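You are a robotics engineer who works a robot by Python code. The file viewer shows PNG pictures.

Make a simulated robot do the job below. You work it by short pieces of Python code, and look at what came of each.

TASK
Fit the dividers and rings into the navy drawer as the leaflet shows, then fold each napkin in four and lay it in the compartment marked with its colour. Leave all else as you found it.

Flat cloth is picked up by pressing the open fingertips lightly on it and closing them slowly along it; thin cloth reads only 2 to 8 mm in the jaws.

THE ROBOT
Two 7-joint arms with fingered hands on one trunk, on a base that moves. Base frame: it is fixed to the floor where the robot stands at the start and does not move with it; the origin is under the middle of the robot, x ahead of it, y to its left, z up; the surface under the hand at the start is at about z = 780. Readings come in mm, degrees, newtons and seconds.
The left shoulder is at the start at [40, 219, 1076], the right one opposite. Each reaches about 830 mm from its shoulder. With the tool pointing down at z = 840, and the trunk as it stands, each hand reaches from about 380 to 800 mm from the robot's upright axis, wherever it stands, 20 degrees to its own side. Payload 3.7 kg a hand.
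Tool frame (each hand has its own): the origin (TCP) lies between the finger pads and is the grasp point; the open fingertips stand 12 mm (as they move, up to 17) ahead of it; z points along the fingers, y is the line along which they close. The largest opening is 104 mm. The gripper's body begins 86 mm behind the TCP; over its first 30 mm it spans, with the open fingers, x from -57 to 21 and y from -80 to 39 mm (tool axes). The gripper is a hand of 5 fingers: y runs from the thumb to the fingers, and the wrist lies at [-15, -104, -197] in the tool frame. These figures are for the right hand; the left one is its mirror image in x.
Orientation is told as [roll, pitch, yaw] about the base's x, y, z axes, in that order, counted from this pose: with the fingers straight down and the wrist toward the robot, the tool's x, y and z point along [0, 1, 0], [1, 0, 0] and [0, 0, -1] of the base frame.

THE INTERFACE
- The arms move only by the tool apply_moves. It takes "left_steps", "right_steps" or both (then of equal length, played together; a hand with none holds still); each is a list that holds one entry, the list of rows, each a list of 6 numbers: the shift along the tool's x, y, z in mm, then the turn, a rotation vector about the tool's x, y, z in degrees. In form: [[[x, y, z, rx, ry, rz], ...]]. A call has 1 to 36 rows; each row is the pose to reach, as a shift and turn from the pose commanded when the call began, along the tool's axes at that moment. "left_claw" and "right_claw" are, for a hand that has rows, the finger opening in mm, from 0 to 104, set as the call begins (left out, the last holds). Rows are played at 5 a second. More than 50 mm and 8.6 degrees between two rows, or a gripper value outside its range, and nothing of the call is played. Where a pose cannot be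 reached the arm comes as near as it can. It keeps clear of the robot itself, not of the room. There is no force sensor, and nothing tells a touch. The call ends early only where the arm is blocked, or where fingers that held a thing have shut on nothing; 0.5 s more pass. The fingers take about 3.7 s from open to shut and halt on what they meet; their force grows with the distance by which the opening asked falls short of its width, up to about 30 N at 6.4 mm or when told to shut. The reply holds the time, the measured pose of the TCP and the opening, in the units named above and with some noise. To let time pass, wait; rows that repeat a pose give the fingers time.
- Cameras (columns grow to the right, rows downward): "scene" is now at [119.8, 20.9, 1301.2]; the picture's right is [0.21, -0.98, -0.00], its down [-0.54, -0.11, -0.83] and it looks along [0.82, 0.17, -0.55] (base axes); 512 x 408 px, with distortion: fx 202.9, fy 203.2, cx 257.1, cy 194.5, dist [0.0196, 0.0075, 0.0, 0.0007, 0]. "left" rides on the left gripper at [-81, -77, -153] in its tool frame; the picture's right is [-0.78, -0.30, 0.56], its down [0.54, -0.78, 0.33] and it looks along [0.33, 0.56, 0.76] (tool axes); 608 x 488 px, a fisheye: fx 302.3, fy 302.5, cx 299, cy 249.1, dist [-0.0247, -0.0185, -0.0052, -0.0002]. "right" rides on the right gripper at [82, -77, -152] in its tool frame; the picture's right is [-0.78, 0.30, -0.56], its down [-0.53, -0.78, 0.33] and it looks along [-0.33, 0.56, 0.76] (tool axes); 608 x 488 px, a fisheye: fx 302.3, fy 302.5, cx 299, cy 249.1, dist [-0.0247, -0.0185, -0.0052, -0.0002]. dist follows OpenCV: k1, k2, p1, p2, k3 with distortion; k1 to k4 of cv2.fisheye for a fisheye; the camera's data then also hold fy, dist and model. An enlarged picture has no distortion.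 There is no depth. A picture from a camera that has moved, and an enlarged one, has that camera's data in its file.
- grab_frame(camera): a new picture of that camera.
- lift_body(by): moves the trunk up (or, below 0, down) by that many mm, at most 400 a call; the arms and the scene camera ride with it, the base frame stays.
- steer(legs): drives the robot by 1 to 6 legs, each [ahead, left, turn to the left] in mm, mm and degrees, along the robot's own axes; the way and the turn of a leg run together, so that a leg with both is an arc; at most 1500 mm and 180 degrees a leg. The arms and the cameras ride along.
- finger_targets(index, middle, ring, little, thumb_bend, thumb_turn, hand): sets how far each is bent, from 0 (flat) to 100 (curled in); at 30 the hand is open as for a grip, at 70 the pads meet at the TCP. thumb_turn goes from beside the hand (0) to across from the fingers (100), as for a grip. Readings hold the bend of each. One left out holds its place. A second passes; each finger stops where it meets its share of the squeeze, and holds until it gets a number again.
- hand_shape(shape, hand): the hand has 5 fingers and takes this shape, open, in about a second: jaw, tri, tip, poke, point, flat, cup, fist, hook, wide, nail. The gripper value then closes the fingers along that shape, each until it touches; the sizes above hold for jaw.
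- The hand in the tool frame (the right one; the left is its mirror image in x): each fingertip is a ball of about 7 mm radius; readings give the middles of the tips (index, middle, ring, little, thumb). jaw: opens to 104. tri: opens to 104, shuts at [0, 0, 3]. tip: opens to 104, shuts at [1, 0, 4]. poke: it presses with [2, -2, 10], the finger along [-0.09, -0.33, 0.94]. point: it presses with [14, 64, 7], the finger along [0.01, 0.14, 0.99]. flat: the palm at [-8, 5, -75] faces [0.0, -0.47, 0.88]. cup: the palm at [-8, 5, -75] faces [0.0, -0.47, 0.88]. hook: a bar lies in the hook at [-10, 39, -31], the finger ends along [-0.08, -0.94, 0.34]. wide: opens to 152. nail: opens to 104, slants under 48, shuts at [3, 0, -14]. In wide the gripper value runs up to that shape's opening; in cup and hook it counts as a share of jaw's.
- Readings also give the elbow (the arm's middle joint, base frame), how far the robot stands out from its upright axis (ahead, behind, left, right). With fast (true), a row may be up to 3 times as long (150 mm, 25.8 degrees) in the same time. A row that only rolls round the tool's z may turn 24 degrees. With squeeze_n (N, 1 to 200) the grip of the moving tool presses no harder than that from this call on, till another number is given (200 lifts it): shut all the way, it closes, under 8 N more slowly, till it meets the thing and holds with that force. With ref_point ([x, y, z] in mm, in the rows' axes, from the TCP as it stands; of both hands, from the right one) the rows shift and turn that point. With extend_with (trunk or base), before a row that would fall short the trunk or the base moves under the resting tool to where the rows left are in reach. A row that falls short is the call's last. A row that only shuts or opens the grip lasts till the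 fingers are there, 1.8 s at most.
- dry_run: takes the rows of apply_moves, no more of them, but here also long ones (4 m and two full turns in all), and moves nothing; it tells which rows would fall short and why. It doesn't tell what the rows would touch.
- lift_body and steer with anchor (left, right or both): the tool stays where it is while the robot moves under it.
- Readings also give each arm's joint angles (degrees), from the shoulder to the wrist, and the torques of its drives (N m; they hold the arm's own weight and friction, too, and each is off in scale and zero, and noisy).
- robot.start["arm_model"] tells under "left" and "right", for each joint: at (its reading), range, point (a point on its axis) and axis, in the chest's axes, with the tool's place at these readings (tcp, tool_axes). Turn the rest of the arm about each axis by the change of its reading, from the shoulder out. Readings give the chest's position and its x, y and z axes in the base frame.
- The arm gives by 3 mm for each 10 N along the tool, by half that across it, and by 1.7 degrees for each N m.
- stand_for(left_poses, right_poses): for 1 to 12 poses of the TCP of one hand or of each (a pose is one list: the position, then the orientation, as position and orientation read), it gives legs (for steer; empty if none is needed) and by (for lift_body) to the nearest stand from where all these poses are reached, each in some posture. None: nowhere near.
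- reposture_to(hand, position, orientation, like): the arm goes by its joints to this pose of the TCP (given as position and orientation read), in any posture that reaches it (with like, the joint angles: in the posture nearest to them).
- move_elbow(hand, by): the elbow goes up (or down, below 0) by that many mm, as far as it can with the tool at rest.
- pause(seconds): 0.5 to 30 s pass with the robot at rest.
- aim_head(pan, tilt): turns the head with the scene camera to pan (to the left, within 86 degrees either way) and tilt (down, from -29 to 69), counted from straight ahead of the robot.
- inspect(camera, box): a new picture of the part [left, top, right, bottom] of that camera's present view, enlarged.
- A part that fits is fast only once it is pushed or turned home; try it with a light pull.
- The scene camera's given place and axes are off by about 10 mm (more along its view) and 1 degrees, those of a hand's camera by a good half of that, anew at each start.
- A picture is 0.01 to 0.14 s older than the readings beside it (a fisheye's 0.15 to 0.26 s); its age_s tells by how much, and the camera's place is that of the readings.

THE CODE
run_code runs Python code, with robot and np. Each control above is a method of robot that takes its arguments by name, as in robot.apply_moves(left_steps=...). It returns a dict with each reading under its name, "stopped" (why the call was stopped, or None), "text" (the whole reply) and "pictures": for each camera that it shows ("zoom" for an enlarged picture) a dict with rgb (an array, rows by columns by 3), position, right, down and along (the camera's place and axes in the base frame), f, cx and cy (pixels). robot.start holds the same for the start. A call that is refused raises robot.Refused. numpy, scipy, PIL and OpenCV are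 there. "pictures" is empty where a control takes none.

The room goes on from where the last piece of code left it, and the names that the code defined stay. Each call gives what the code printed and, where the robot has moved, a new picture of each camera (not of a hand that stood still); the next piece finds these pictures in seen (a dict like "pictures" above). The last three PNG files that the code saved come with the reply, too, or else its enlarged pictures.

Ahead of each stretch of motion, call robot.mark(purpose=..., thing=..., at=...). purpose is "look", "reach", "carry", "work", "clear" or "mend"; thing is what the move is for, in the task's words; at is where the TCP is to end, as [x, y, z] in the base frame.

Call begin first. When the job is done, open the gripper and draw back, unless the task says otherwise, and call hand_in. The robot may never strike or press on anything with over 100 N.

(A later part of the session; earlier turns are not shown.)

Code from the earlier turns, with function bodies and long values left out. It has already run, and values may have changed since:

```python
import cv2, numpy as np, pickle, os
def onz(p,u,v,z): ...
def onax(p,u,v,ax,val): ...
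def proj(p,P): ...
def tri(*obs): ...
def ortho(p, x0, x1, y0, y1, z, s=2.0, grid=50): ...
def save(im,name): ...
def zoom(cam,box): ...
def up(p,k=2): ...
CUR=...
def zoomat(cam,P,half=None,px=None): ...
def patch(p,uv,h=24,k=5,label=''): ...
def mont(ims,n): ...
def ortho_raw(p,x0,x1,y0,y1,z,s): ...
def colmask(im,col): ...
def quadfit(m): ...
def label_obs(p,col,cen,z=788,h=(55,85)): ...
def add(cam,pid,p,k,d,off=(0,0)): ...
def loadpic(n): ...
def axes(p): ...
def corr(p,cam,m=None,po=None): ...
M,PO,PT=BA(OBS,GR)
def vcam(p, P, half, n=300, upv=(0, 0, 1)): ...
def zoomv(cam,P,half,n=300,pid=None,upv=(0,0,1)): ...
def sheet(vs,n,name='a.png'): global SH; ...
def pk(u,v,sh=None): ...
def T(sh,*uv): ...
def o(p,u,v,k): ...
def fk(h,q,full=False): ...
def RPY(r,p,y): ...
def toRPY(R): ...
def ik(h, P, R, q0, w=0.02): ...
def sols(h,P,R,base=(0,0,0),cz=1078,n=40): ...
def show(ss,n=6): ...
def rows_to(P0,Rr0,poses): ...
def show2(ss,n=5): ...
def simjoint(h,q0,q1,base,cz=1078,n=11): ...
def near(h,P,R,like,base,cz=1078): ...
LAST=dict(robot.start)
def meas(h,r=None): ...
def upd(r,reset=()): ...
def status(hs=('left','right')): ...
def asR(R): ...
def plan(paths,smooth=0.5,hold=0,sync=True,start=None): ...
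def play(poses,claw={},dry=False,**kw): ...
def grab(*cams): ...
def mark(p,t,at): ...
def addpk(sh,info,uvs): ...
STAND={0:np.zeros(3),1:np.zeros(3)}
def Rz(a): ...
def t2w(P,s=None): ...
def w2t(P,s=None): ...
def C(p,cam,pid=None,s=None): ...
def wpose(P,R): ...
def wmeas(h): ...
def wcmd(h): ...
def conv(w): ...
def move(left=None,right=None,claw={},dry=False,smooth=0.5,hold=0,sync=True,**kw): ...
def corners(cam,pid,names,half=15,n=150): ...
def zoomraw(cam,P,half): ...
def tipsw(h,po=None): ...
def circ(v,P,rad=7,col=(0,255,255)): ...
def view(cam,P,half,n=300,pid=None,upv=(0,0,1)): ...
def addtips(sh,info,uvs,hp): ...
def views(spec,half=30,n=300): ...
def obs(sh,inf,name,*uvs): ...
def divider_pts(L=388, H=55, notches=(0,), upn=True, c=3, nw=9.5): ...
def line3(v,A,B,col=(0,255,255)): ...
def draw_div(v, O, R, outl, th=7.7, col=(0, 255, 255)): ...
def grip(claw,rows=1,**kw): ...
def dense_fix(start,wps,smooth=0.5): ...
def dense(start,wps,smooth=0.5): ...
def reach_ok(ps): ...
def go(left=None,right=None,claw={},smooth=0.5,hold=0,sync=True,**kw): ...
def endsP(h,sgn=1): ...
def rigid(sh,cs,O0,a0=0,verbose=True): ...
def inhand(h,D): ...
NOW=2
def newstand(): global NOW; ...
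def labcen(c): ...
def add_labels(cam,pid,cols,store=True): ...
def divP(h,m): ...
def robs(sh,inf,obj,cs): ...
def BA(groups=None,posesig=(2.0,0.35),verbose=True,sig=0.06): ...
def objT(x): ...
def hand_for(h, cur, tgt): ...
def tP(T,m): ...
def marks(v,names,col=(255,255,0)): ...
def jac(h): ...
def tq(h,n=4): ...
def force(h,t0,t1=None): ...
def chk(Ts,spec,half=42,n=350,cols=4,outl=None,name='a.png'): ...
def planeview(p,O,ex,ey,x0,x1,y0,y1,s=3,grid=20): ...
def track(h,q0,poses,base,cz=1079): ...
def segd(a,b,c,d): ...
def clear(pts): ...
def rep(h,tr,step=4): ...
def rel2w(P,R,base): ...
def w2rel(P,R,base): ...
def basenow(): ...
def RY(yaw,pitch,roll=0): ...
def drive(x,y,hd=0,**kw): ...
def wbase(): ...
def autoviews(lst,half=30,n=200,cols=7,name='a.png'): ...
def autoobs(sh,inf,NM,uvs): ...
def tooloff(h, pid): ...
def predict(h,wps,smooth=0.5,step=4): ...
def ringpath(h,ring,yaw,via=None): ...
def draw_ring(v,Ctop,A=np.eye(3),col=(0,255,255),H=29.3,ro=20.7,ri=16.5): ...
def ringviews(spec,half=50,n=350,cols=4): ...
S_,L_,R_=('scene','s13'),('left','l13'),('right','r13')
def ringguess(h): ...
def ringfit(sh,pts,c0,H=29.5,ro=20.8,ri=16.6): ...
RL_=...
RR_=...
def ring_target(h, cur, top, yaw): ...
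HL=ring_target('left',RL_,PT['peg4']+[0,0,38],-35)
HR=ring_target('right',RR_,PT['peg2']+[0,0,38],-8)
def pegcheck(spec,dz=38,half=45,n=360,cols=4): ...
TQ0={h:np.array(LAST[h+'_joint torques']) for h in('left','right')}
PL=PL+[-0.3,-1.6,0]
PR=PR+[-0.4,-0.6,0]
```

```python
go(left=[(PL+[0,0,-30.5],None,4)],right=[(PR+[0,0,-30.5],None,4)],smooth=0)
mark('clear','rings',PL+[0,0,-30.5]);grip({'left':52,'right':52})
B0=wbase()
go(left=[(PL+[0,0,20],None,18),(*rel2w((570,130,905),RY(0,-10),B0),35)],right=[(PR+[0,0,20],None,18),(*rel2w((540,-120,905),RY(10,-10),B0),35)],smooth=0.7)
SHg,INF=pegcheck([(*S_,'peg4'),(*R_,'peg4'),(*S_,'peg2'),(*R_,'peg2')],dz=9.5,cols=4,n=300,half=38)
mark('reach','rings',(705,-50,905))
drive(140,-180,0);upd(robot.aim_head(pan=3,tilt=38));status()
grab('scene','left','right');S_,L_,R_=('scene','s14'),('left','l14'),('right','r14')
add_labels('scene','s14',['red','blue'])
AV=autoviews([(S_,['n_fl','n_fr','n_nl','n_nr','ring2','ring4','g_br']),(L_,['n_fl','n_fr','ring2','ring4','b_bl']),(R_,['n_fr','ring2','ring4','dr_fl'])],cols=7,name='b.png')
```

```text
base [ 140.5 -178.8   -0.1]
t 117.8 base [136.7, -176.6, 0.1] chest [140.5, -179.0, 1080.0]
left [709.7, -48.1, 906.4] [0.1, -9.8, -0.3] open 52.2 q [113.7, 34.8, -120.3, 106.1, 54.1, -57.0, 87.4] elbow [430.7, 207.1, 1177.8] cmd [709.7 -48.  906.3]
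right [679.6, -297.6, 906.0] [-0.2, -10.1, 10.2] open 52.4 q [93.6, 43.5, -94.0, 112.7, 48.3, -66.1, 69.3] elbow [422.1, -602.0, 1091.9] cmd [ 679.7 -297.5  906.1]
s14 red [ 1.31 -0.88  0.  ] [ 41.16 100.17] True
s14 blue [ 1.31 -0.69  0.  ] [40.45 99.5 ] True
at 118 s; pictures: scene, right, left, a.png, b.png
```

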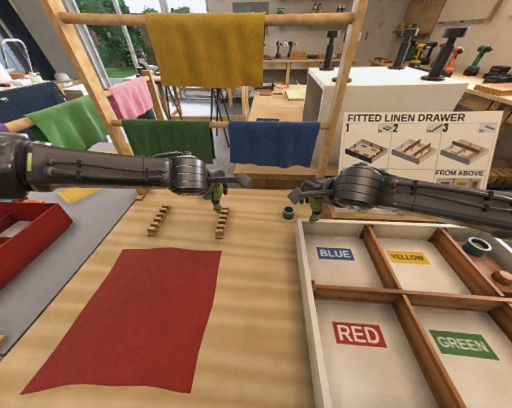

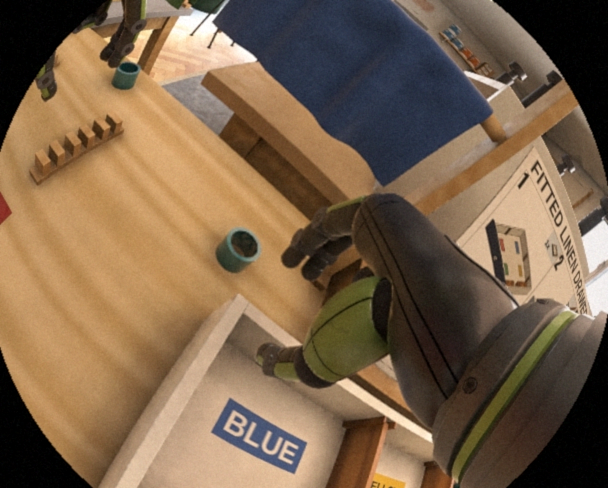

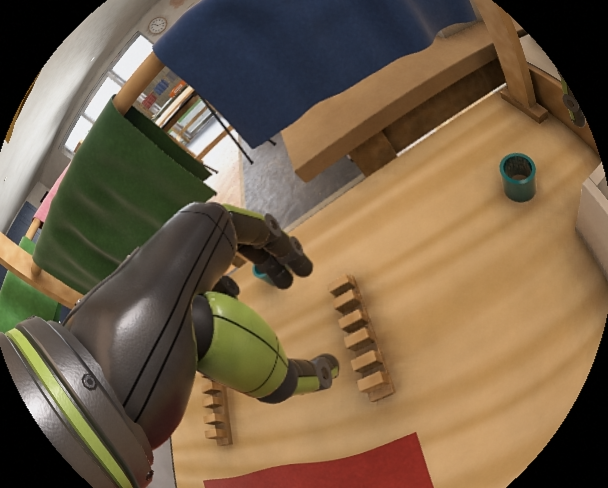

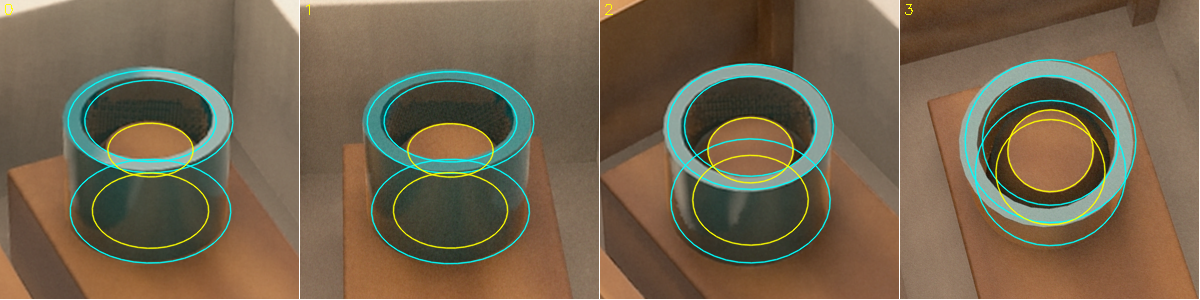

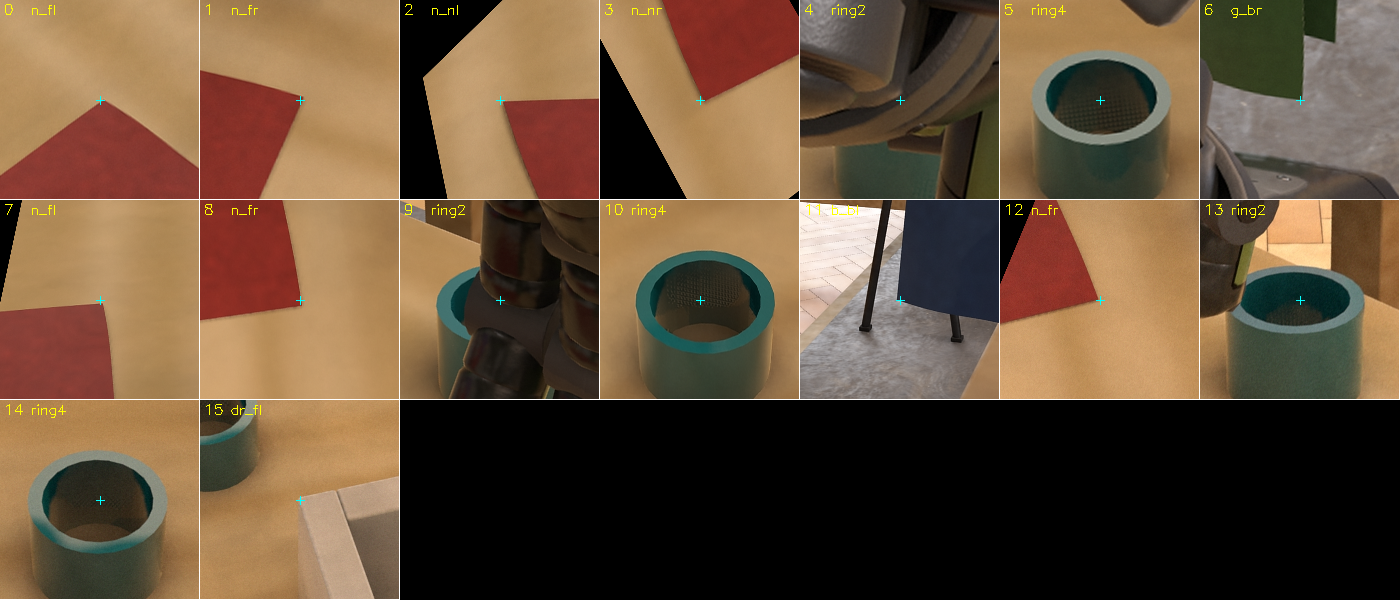

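```python
autoobs(*AV,[(103,99),(302,96),(502,101),(704,101),(1101,97),(1303,99),(103,303),(301,306),(705,301),(897,300),(1099,300),(1294,299),(98,501),(299,498)])
BA(verbose=False);print(STAND[NOW],PO['l14'],PO['r14'],PT['ring2'],PT['ring4'])
OFF={'left':tooloff('left','l14'),'right':tooloff('right','r14')};print(OFF)
def ringpath(h,ring,yaw,pitch=-10):
    R=RY(yaw,pitch);G=PT[ring]+[0,0,-11.0]-R@np.array([0,0,4.])-OFF[h];f=Rz(yaw)@np.array([1,0,0.])
    return G,R,[(G-f*45+[0,0,52],R,32),(G+[0,0,36],None,16),(None,None,-1.5),(G,None,10)]
G2,R2,w2=ringpath('left','ring2',0);G4,R4,w4=ringpath('right','ring4',-10,-9);w4[0]=(G4+[-15,0,75],R4,30)
predict('left',w2);predict('right',w4)
mark('reach','rings',G2)
go(left=w2,right=w4,claw={'left':62,'right':62});status()
grab('scene','left','right')
SHg,INF=ringviews([('left','l14','left',PT['ring2']),('right','r14','left',PT['ring2']),('right','r14','right',PT['ring4']),('scene','s14','right',PT['ring4'])])
```

```text
[1.37 0.1  0.04] [ 1.36 -0.43  0.51  0.1   0.13  0.12] [ 0.03  0.13  0.04 -0.09 -0.06 -0.18] [882.46  49.05 808.79] [ 783.12 -262.08  808.61]
{'left': array([0.87, 0.02, 0.41]), 'right': array([-0.04, -0.45,  0.25])}
left min clear 105 max err 0.0
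   q [ 114.   35. -120.  105.   54.  -56.   87.] elbow [ 432.  207. 1177.] clear 110
   q [ 106.   34. -123.   83.   60.  -41.   70.] elbow [ 444.  205. 1144.] clear 111
   q [  97.   26. -122.   56.   77.  -32.   49.] elbow [ 472.  163. 1106.] clear 154
   q [  94.   24. -121.   50.   79.  -30.   45.] elbow [ 478.  151. 1088.] clear 168
   q [  92.   23. -121.   49.   78.  -28.   46.] elbow [ 480.  147. 1077.] clear 170
right min clear 538 max err 0.0
   q [ 94.  42. -94. 111.  48. -67.  70.] elbow [ 427. -597. 1092.] clear 649
   q [ 89.  22. -95.  84.  44. -73.  81.] elbow [ 481. -501. 1072.] clear 542
   q [ 86.  21. -97.  80.  42. -69.  82.] elbow [ 482. -492. 1054.] clear 538
   q [ 83.  20. -98.  78.  39. -67.  84.] elbow [ 482. -489. 1039.] clear 538
   q [ 83.  20. -98.  78.  39. -67.  84.] elbow [ 482. -489. 1039.] clear 538
t 121.3 base [136.7, -176.6, 0.1] chest [141.0, -178.6, 1081.0]
left [880.2, 49.2, 801.5] [0.0, -10.1, -0.1] open 61.6 q [91.1, 23.2, -119.7, 49.0, 76.3, -28.4, 46.3] elbow [477.9, 149.1, 1075.0] cmd [879.77  48.67 801.31]
right [780.9, -262.1, 801.3] [0.0, -9.1, -10.1] open 61.0 q [82.7, 20.2, -97.7, 78.5, 38.1, -67.3, 83.9] elbow [481.0, -488.9, 1038.1] cmd [ 781.19 -261.82  801.31]
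at 122 s; pictures: scene, right, left, a.png
```

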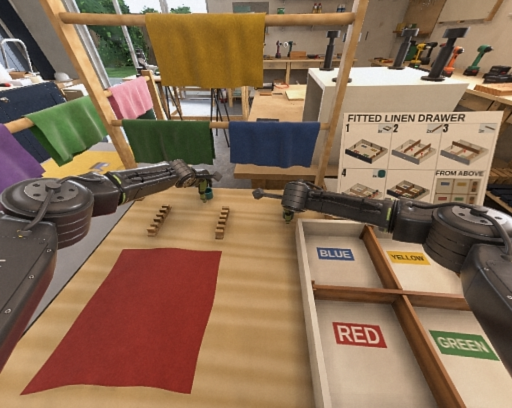

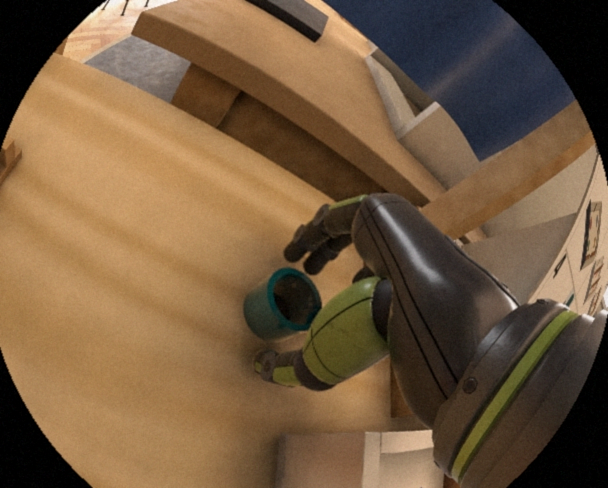

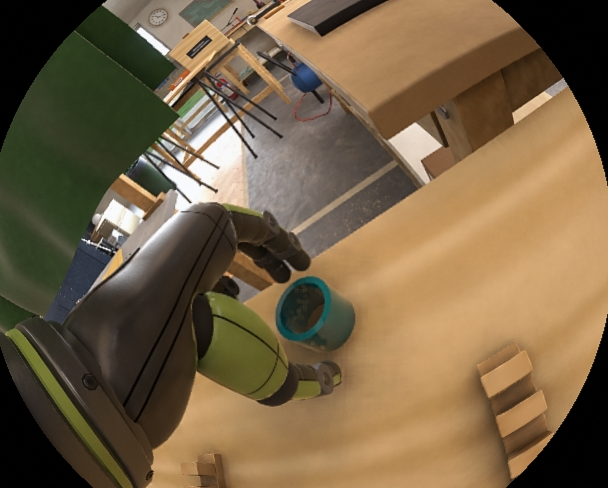

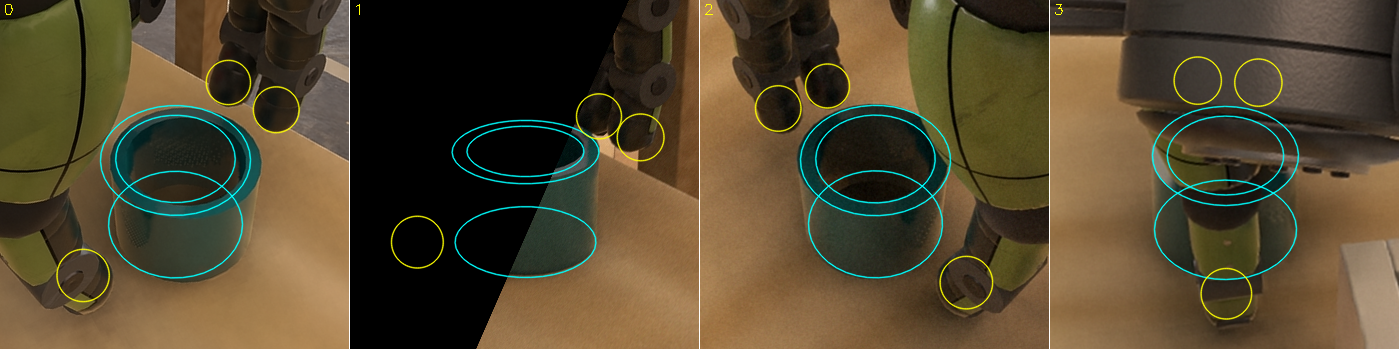

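```python
grip({'left':0,'right':0},rows=2,squeeze_n=15);print(LAST['left_opening'],LAST['right_opening'])
assert 28<LAST['left_opening']<42 and 28<LAST['right_opening']<42
B0=wbase();PL,RL=wcmd('left');PR,RR=wcmd('right')
cL=((570,90,910),RY(0,-10));cR=((480,-130,910),RY(15,-9))
wl=[(PL+[-4,0,34],None,14),(PL+[-70,-30,60],None,30),(*rel2w(*cL,B0),40)];wr=[(PR+[0,0,34],None,14),(PR+[-15,0,100],None,28),(*rel2w(*cR,B0),40)]
mark('carry','rings',(570,-660,910))
go(left=wl,right=wr)
drive(25,-450,-30);upd(robot.aim_head(pan=0,tilt=45));status()
grab('scene','left','right');S_,L_,R_=('scene','s15'),('left','l15'),('right','r15')
add_labels('scene','s15',['red','blue','green'])
AV=autoviews([(S_,['peg1','peg2','peg3','peg4']),(L_,['peg2','peg3','peg4','gxrN','g2bL']),(R_,['peg1','peg2','peg3','gxrN','g2fL'])],half=25,name='b.png')
vs,INF=views([(*L_,ringguess('left')),(*R_,ringguess('left')),(*S_,ringguess('left')),(*R_,ringguess('right')),(*L_,ringguess('right')),(*S_,ringguess('right'))],half=36,n=480)
for v in vs: v['rgb']=np.clip(255*(v['rgb']/255.)**0.75,0,255).astype(np.uint8)
SHg=sheet(vs,3)
```

```text
33.7 33.1
base [  24.4 -451.6  -29.8]
t 130.2 base [19.1, -451.3, -30.2] chest [24.5, -451.5, 1080.4]
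left [564.6, -657.1, 910.4] [0.1, -10.2, -29.8] open 33.1 q [113.8, 27.6, -119.7, 103.6, 55.3, -59.2, 91.7] elbow [465.9, -299.8, 1185.9] cmd [ 564.5 -657.3  910.5]
right [377.0, -803.5, 909.8] [0.0, -9.2, -15.0] open 32.9 q [93.8, 51.3, -92.8, 125.2, 49.9, -67.2, 68.3] elbow [16.9, -971.3, 1092.0] cmd [ 376.8 -803.6  909.7]
s15 red [-0.67  0.78  0.  ] [ 41.39 100.15] True
s15 blue [-0.98  0.58  0.  ] [40.61 99.76] True
s15 green [-1.04  0.81  0.  ] [ 40.85 100.06] True
at 130 s; pictures: scene, right, left, b.png, a.png
```

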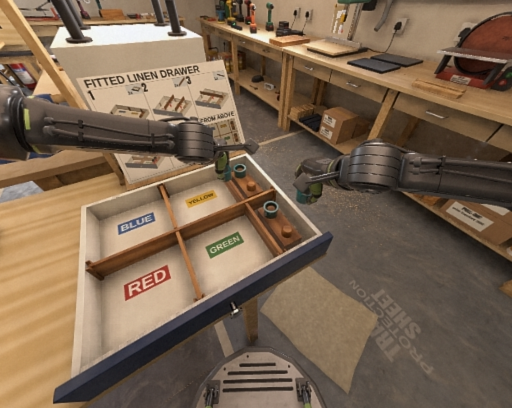

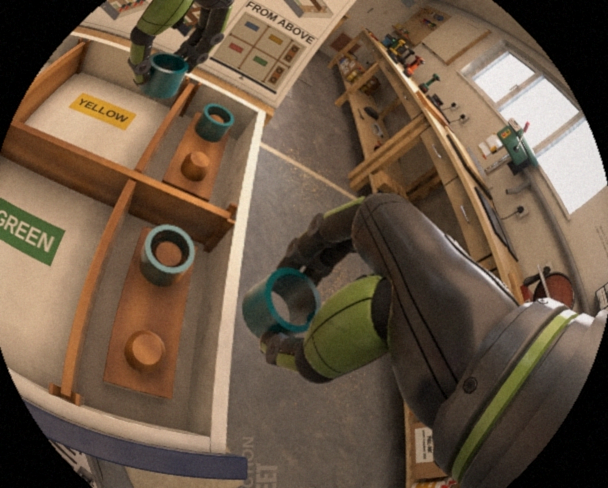

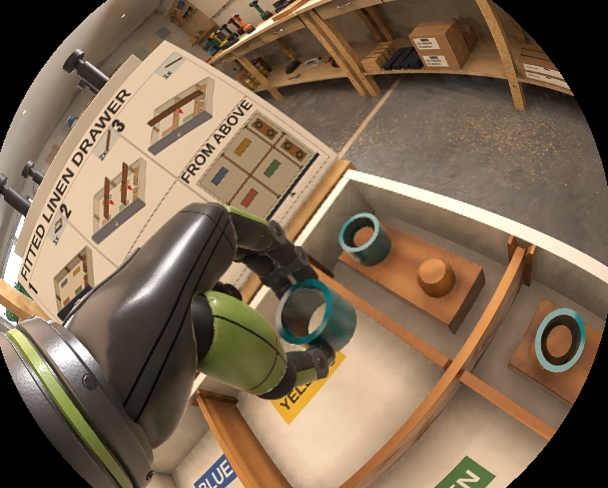

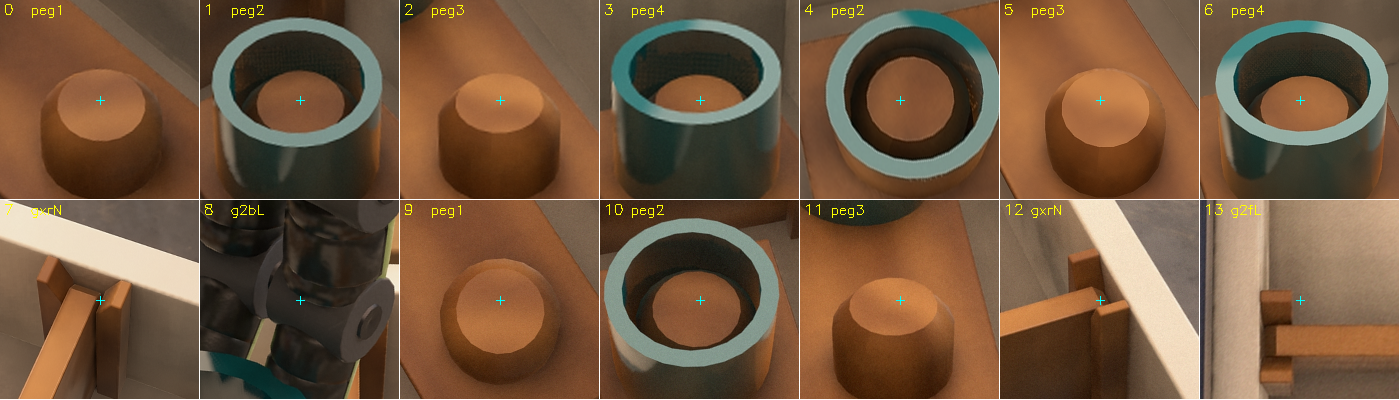

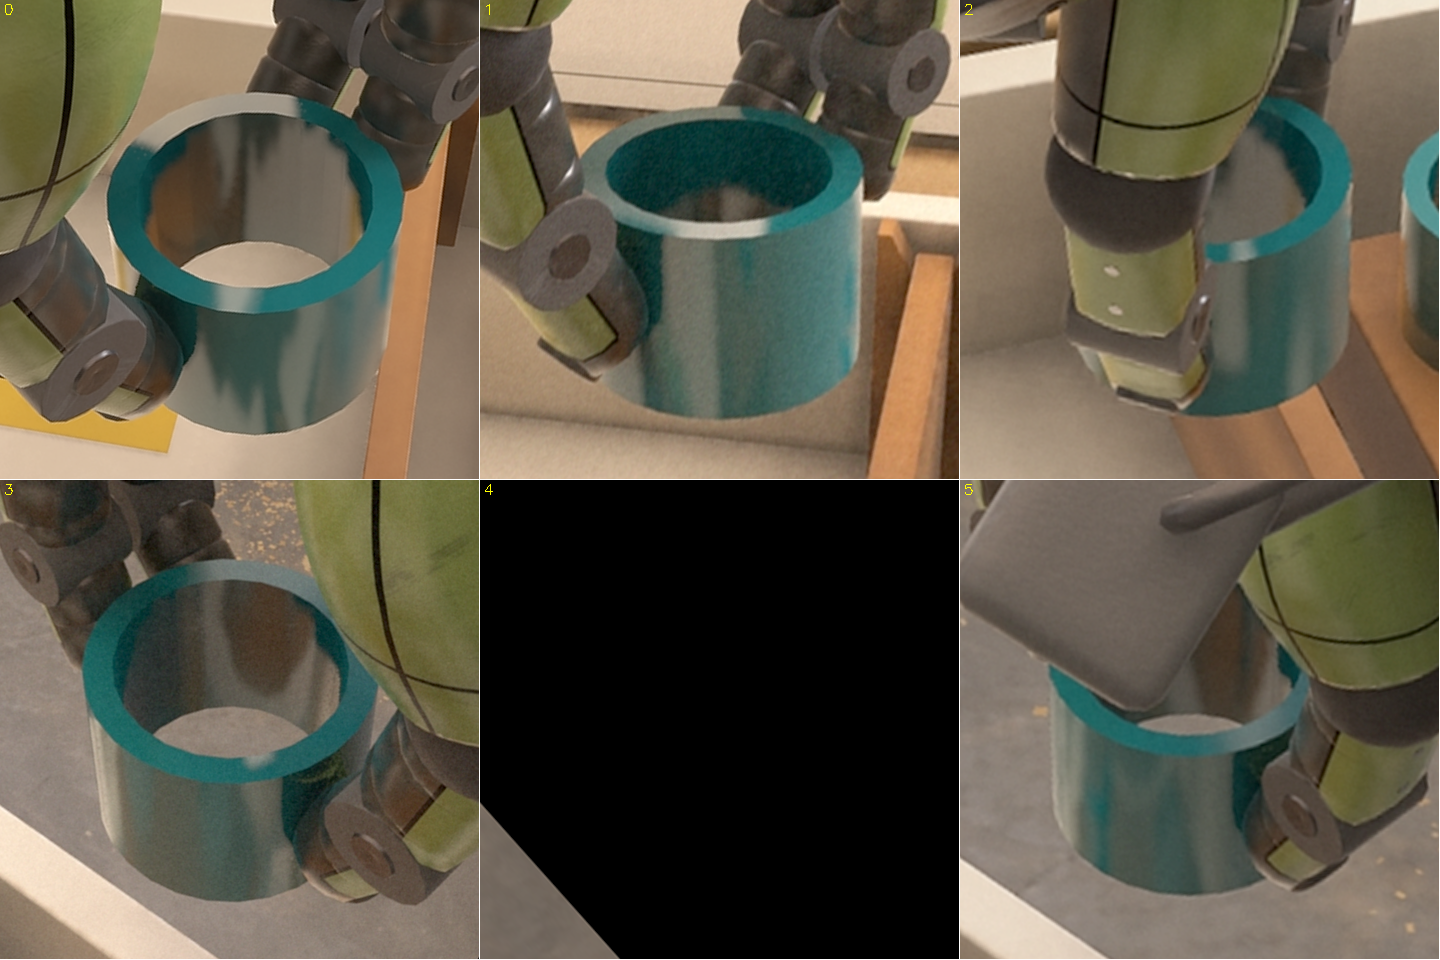

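```python
autoobs(*AV,[(101,105),(500,103),(910,99),(1105,107),(106,303),(500,310),(696,309),(893,307),(1101,311),(1291,294)])
BA(verbose=False);print(STAND[NOW],PO['l15'],PO['r15'])
RL_=ringfit(SHg,dict(to=[(255,93),(402,205),(255,312),(108,200),(722,106),(863,172),(722,238),(583,172),(1352,175),(1220,262),(1275,98)],ti=[(255,112),(372,203),(255,287),(138,200),(722,119),(832,169),(722,221),(608,171),(1322,174),(1215,243)],bo=[(255,435),(340,408),(722,418),(830,392),(1215,416),(1315,385)],bi=[(255,241)]),ringguess('left')+[0,0,12])
RR_=ringfit(SHg,dict(to=[(232,559),(83,672),(232,782),(125,752),(1185,757),(1048,668),(1090,732)],ti=[(232,579),(113,670),(232,758),(349,668),(1185,738)],bo=[(232,902),(147,875),(1185,894),(1085,865)],bi=[(230,707),(1187,715)]),ringguess('right')+[0,0,12])
HL=ring_target('left',RL_,PT['peg3']+[-0.2,-1,38],-35);HR=ring_target('right',RR_,PT['peg1']+[0,-0.5,38],18);print(HL[0],toRPY(HL[1]),HR[0],toRPY(HR[1]))
mark('carry','rings',HL[0])
go(left=[(HL[0]+[0,0,28],HL[1],30),(None,None,-1),(HL[0],None,12)],right=[(HR[0]+[0,0,28],HR[1],30),(None,None,-1),(HR[0],None,12)],smooth=0.7);status()
SHg,INF=pegcheck([(*L_,'peg3'),(*S_,'peg3'),(*R_,'peg3'),(*R_,'peg1'),(*S_,'peg1')],cols=3,n=420)
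```

```text
[ 2.17 -0.54  0.12] [ 0.27  0.27  0.01  0.05 -0.08  0.03] [ 0.53 -0.07  0.12 -0.13 -0.07 -0.06]
ring [ 563.91 -658.52  917.84    0.21    0.46] rms 0.67
ring [ 378.27 -800.71  919.16   -1.14   -0.3 ] rms 0.24
[ 551.35 -737.08  869.31] [  0.15 -10.7  -35.  ] [ 352.21 -735.69  867.09] [ 1.04 -8.62 18.  ]
t 132.5 base [19.1, -451.3, -30.2] chest [24.6, -451.8, 1081.3]
left [547.8, -736.5, 869.8] [0.0, -10.7, -35.1] open 33.1 q [105.5, 15.5, -118.1, 91.1, 52.1, -55.2, 91.1] elbow [462.9, -371.9, 1153.0] cmd [ 548.28 -736.64  869.31]
right [348.9, -734.6, 867.4] [1.0, -8.6, 18.0] open 32.0 q [88.4, 54.7, -95.6, 126.8, 61.3, -44.5, 35.7] elbow [-1.0, -975.1, 1071.8] cmd [ 349.14 -734.83  867.09]
at 133 s; pictures: scene, right, left, a.png
```

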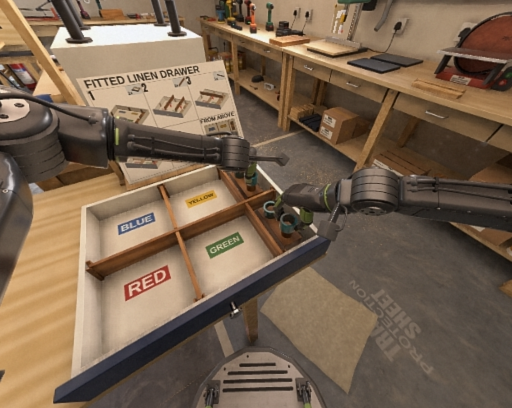

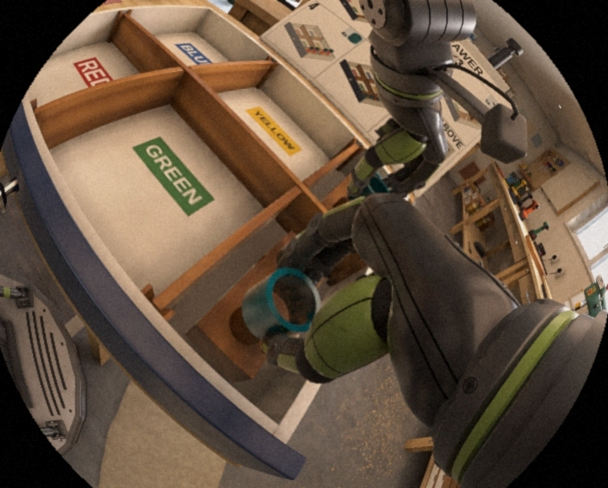

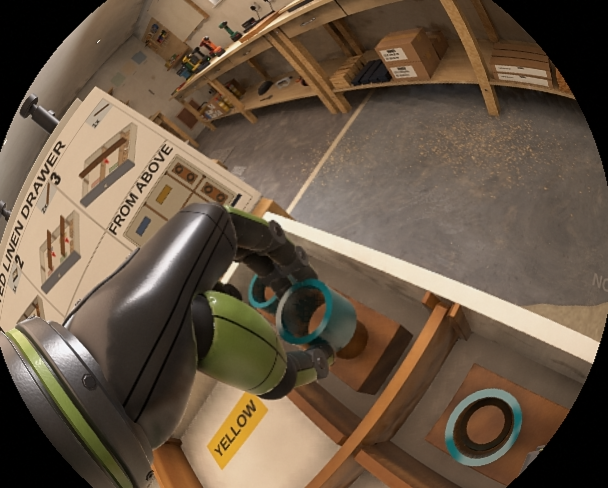

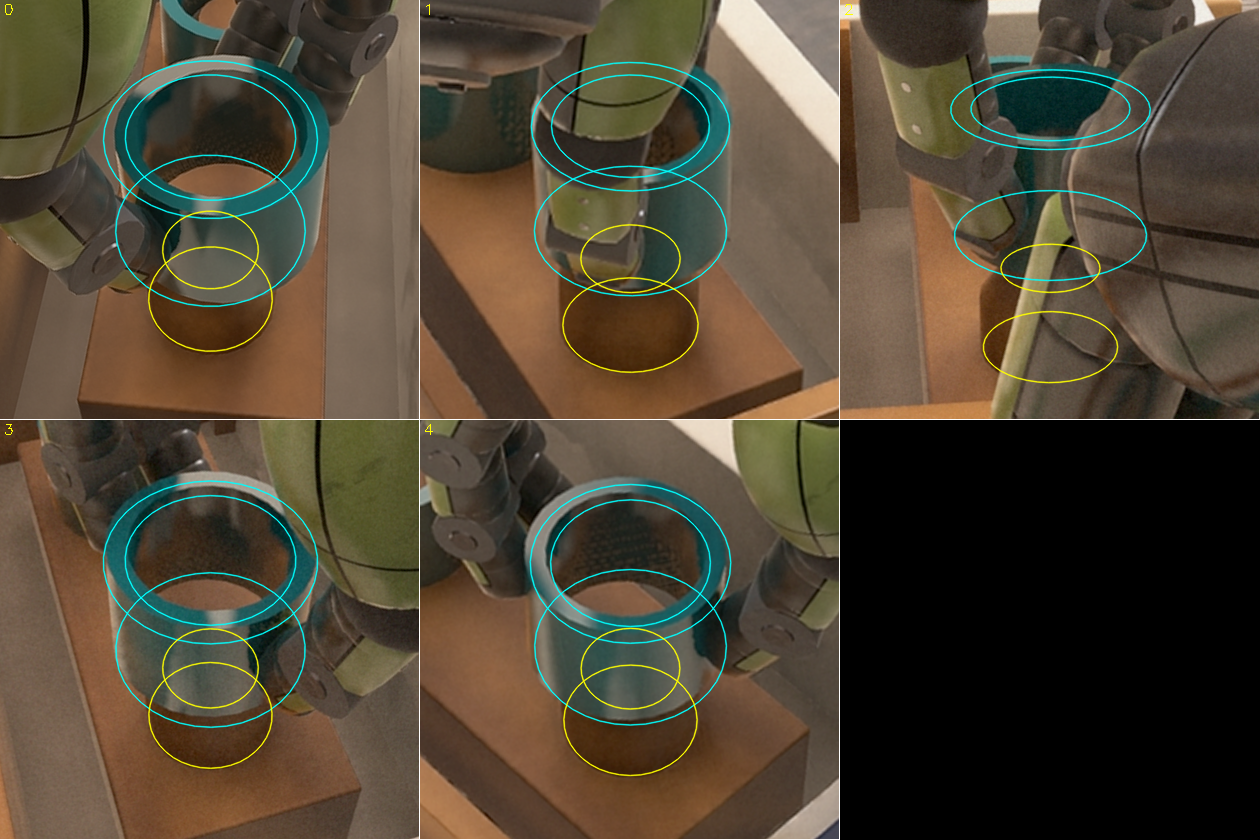

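```python
TQ0={h:np.array(LAST[h+'_joint torques']) for h in('left','right')}
PL,RL=wcmd('left');PR,RR=wcmd('right');PL=PL+[-0.8,1.8,0];PR=PR+[-2,0,0]
mark('work','rings',PL+[0,0,-29])
go(left=[(PL+[0,0,-5],None,4),(PL+[0,0,-24],None,6),(PL+[0,0,-34],None,3)],right=[(PR+[0,0,-5],None,4),(PR+[0,0,-24],None,6),(PR+[0,0,-34],None,3)]);status()
for h in TQ0: print(h,force(h,TQ0[h]))
SHg,INF=pegcheck([(*L_,'peg3'),(*S_,'peg3'),(*R_,'peg1'),(*S_,'peg1')],dz=9.5,cols=4,n=360,half=38)
```

```text
NOTE right off by 6.8 [-0.44  0.13  6.81]
t 135.0 base [19.1, -451.3, -30.2] chest [23.3, -451.0, 1081.0]
left [547.5, -734.6, 840.6] [-0.1, -10.9, -35.1] open 33.3 q [102.5, 14.9, -119.8, 90.4, 47.8, -54.0, 94.4] elbow [465.0, -376.9, 1137.0] cmd [ 547.48 -734.84  835.31]
right [346.7, -734.7, 839.9] [0.9, -8.8, 18.0] open 31.7 q [85.3, 54.6, -98.1, 126.2, 55.2, -41.7, 37.8] elbow [-1.1, -974.0, 1060.0] cmd [ 347.14 -734.83  833.09]
left [0.09 0.55 8.16]
right [-0.55 -1.55 10.83]
at 135 s; pictures: scene, right, left, a.png
```

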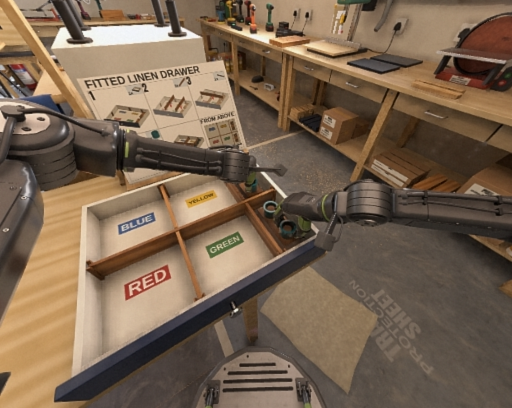

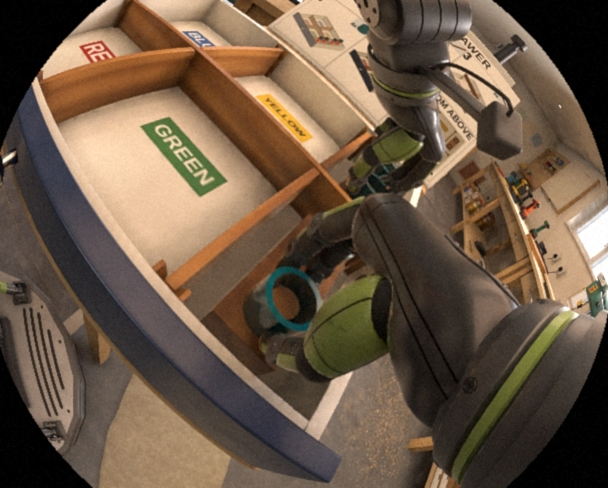

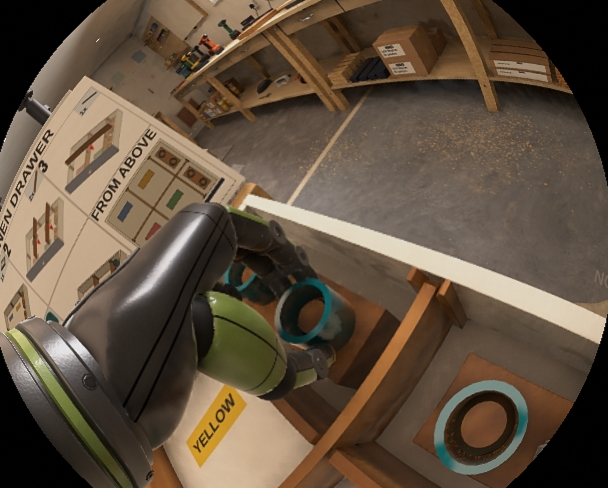

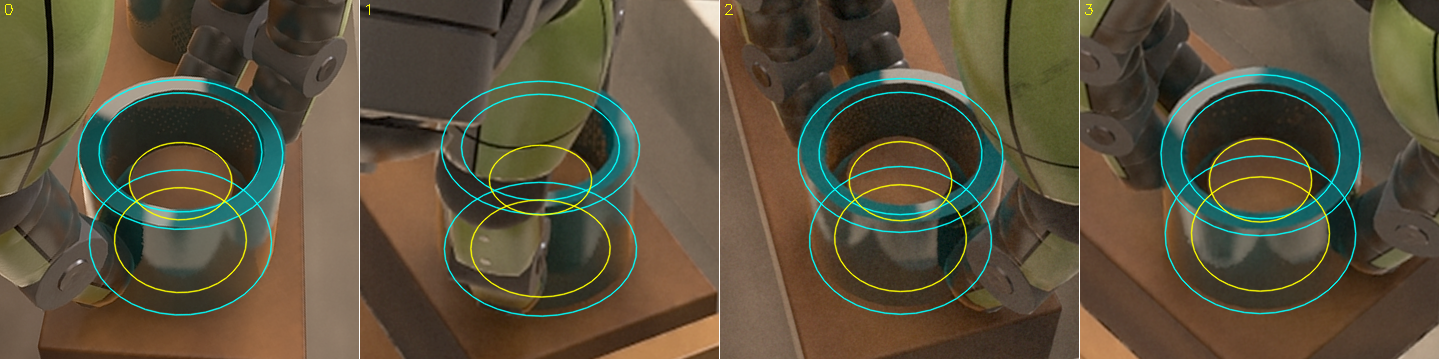

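```python
mark('clear','rings',PL+[0,0,40])
go(left=[(PL+[0,0,-28.5],None,6)],right=[(PR+[0,0,-27],None,7)],claw={'left':50,'right':48},smooth=0,hold=4)
go(left=[(PL+[0,0,15],None,18),(PL+[-5,60,60],None,35)],right=[(PR+[0,0,15],None,18),(PR+[10,-20,60],None,35)],smooth=0.7)
SHg,INF=pegcheck([(*S_,'peg1'),(*S_,'peg2'),(*R_,'peg1'),(*L_,'peg3'),(*L_,'peg4'),(*L_,'peg2')],dz=9.5,cols=6,n=240,half=32)
status()
for n in ['n_fl','n_fr','n_nl','n_nr']:print(n,PT[n])
def tracks(base,seqs,qs=None,cz=1080,step=6):
    for h,seq in seqs.items():
        P,R=rel2w(*w2rel(*wcmd(h),wbase()),base)
        ps=plan({h:seq},start={h:(P,R)})[h];rep(h,track(h,LAST[h+'_joint angles'],ps,base,cz),step)
for base in [(-20,-100,10),(0,-60,15)]:
    print('BASE',base)
    tracks(base,{h:[((345,y,850),(0,0,0),40),((345,y,790),None,20),((470,y,920),None,30),((597,y,800),None,30)] for h,y in[('left',228),('right',-24)]})
```

```text
t 138.6 base [19.1, -451.3, -30.2] chest [24.4, -451.4, 1080.0]
left [542.7, -675.0, 929.2] [-0.1, -10.7, -35.1] open 50.8 q [115.1, 26.7, -117.2, 104.7, 57.1, -58.1, 88.0] elbow [462.9, -304.1, 1193.2] cmd [ 542.61 -674.83  929.31]
right [356.9, -754.4, 927.8] [1.0, -8.6, 18.0] open 48.2 q [98.1, 55.9, -93.8, 123.4, 77.4, -47.3, 26.9] elbow [-9.0, -975.0, 1104.0] cmd [ 357.1  -754.85  927.09]
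n_fl [624.82 250.97 779.24]
n_fr [627.42 -51.65 779.17]
n_nl [321.17 254.2  779.27]
n_nr [324.03 -48.22 779.19]
BASE (-20, -100, 10)
left min clear 45 max err 0.0
   q [ 115.   28. -117.  106.   57.  -58.   88.] elbow [ 219.  298. 1194.] clear 127
   q [ 122.   68. -133.  131.   54.  -52.   66.] elbow [  47.  428. 1137.] clear 145
   q [ 120.   61. -134.  120.   60.  -46.   63.] elbow [  84.  414. 1151.] clear 106
   q [ 113.   41. -129.   89.   81.  -38.   46.] elbow [ 177.  358. 1163.] clear 51
   q [  99.   30. -125.   67.   89.  -32.   35.] elbow [ 232.  315. 1111.] clear 46
right min clear 357 max err 0.0
   q [ 98.  55. -94. 124.  75. -48.  30.] elbow [ 292. -521. 1105.] clear 558
   q [ 93.  24. -96. 129.  51. -92. 103.] elbow [ 370. -364. 1091.] clear 430
   q [  87.   13. -101.  119.   49.  -98.  117.] elbow [ 374. -306. 1056.] clear 379
   q [ 96.  18. -93.  99.  58. -89.  92.] elbow [ 373. -332. 1107.] clear 358
   q [ 85.  12. -98.  71.  52. -70.  80.] elbow [ 373. -302. 1049.] clear 358
   q [ 85.  12. -98.  71.  52. -70.  80.] elbow [ 373. -302. 1049.] clear 358
BASE (0, -60, 15)
left min clear 32 max err 0.0
   q [ 115.   28. -117.  106.   57.  -58.   88.] elbow [ 204.  357. 1194.] clear 100
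   q [ 116.   58. -131.  134.   48.  -52.   77.] elbow [  76.  458. 1145.] clear 142
   q [ 119.   47. -128.  118.   63.  -47.   69.] elbow [ 121.  430. 1178.] clear 90
   q [ 108.   29. -126.   85.   77.  -37.   53.] elbow [ 210.  370. 1153.] clear 35
   q [  99.   22. -124.   70.   83.  -34.   44.] elbow [ 242.  340. 1115.] clear 32
right min clear 357 max err 0.0
   q [ 98.  56. -94. 124.  76. -48.  29.] elbow [ 346. -454. 1104.] clear 484
   q [ 94.  35. -97. 139.  49. -90. 101.] elbow [ 399. -352. 1093.] clear 420
   q [  84.   22. -104.  133.   45. -105.  126.] elbow [ 410. -279. 1042.] clear 384
   q [ 98.  31. -92. 117.  60. -95. 100.] elbow [ 403. -330. 1115.] clear 359
   q [ 86.  28. -99.  90.  49. -74.  87.] elbow [ 407. -315. 1057.] clear 357
   q [ 86.  28. -99.  89.  49. -73.  86.] elbow [ 407. -314. 1055.] clear 358
at 139 s; pictures: scene, right, left, a.png
```

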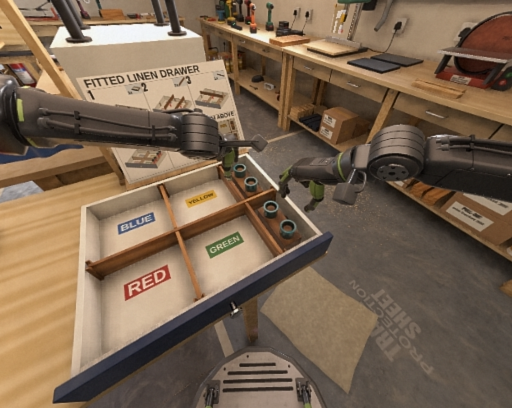

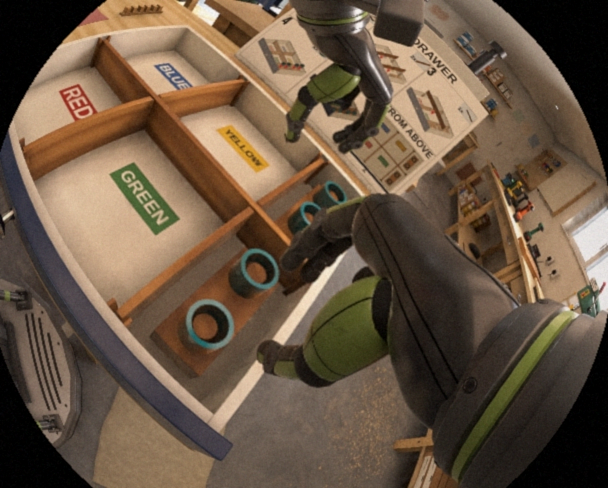

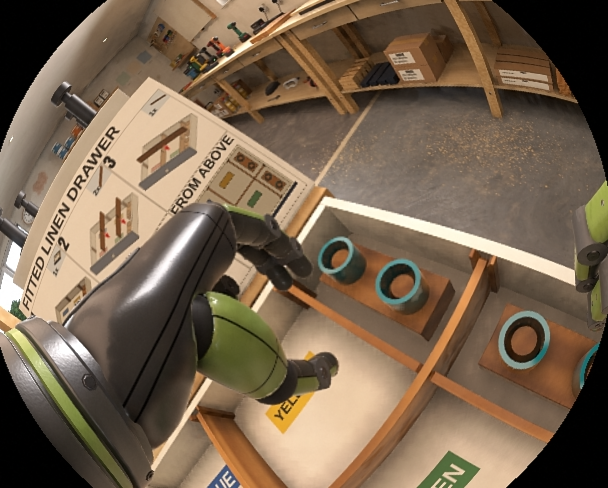

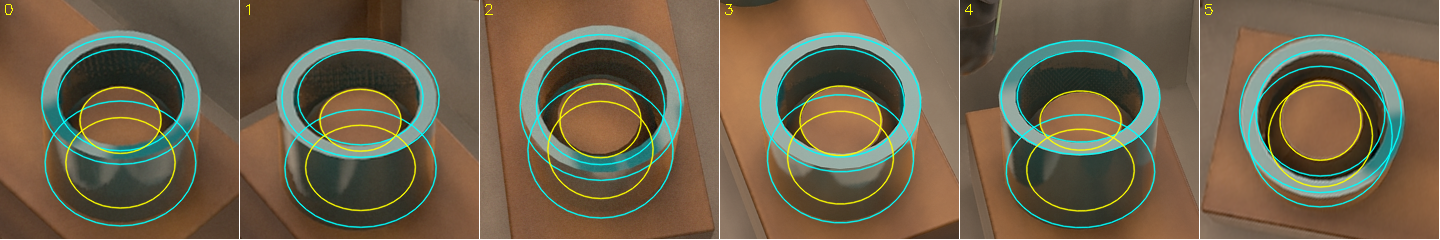

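```python
BF=(10,-110,5);B0=wbase()
tgt={'left':((474,215,900),RPY(0,0,0)),'right':((474,-35,900),RPY(0,0,0))}
tracks(BF,{h:[(*tgt[h],40),((474,tgt[h][0][1]+(13 if h=='left' else 0),790),None,20),((474,tgt[h][0][1],970),None,30)] for h in tgt})
mark('reach','red napkin',(474,228,900))
go(**{h:[(*rel2w(*w2rel(*tgt[h],BF),B0),40,8)] for h in tgt},claw={'left':36,'right':36},smooth=0.7)
drive(*BF);upd(robot.aim_head(pan=20,tilt=48));status()
```

```text
left min clear 65 max err 0.0
   q [ 115.   28. -117.  105.   58.  -58.   87.] elbow [ 283.  266. 1194.] clear 98
   q [ 124.   63. -129.  116.   69.  -51.   55.] elbow [ 144.  398. 1157.] clear 77
   q [ 111.   63. -133.  113.   54.  -41.   64.] elbow [ 156.  401. 1123.] clear 65
   q [ 133.   63. -126.  113.   82.  -58.   47.] elbow [ 129.  398. 1177.] clear 79
   q [ 133.   63. -126.  113.   82.  -59.   47.] elbow [ 129.  397. 1178.] clear 80
right min clear 370 max err 0.0
   q [ 98.  55. -94. 123.  76. -48.  30.] elbow [ 286. -555. 1105.] clear 600
   q [ 98.  20. -95. 111.  58. -84.  91.] elbow [ 378. -385. 1122.] clear 413
   q [  89.   10. -103.  102.   50.  -84.  103.] elbow [ 386. -336. 1070.] clear 370
   q [102.  12. -91. 103.  65. -92.  95.] elbow [ 379. -343. 1143.] clear 370
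   q [105.  12. -89. 102.  68. -94.  93.] elbow [ 376. -343. 1158.] clear 371
base [  10.4 -108.3    4.8]
t 145.5 base [8.1, -112.2, 4.9] chest [10.6, -108.5, 1080.6]
left [475.6, 213.8, 899.3] [-0.1, 0.0, -0.1] open 35.3 q [118.5, 65.8, -121.2, 115.7, 69.2, -54.8, 52.7] elbow [140.1, 405.0, 1138.9] cmd [475.5 214.  899.2]
right [475.0, -35.8, 899.6] [0.1, 0.1, 0.1] open 34.0 q [96.8, 12.0, -94.0, 104.1, 59.2, -90.4, 97.6] elbow [382.9, -344.8, 1115.2] cmd [474.8 -35.5 899.7]
at 145 s; pictures: scene, right, left
```

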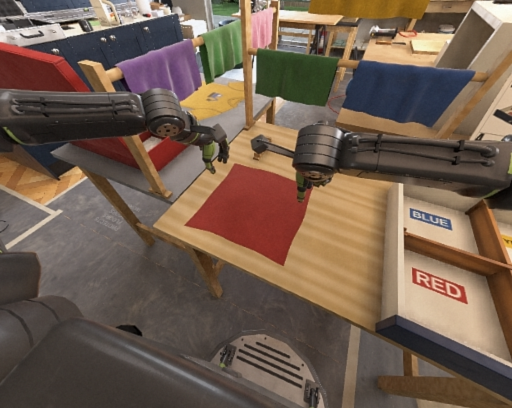

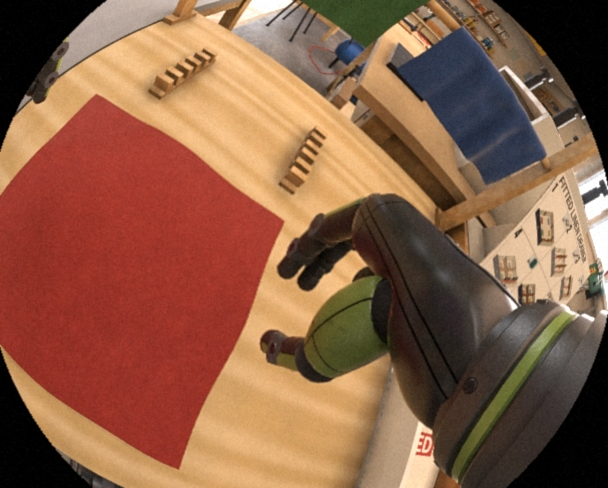

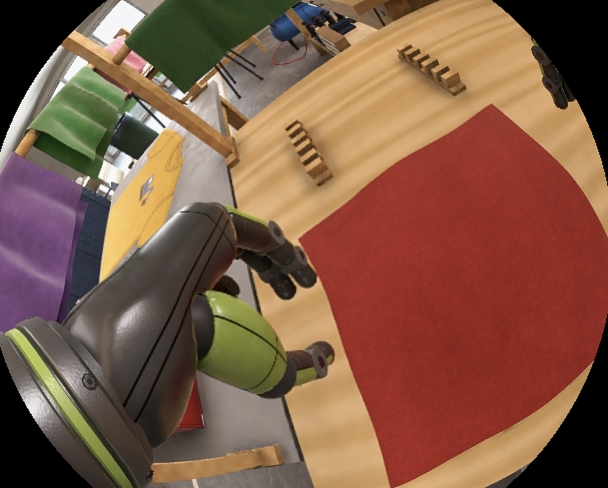

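```python
grab('scene','left','right');S_,L_,R_=('scene','s16'),('left','l16'),('right','r16')
add_labels('scene','s16',['red','blue'])
AV=autoviews([(S_,['n_fl','n_nl','n_nr','g_bl','g_br','b_bl','b_br']),(L_,['n_fl','n_fr','n_nl','g_bl']),(R_,['n_fl','n_fr','n_nr','b_bl','b_br'])],half=25,cols=8,n=170,name='b.png')
def top(cam,pid,x0,x1,y0,y1,z=780,s=2,grid=50):
    zz=zoomraw(cam,((x0+x1)/2,(y0+y1)/2,z),((x1-x0)/2,(y1-y0)/2,1)) if cam=='scene' else CUR[cam]
    return ortho(C(zz,cam,pid),x0,x1,y0,y1,z,s=s,grid=grid)
save(mont([top(*S_,290,660,-90,290,grid=20),top(*L_,290,660,-90,290,grid=20)],2),'a.png')
```

```text
s16 red [ 1.11 -0.47  0.  ] [ 41.1 100.3] True
s16 blue [ 1.09 -0.1   0.  ] [40.46 99.67] True
at 145 s; pictures: b.png, a.png
```

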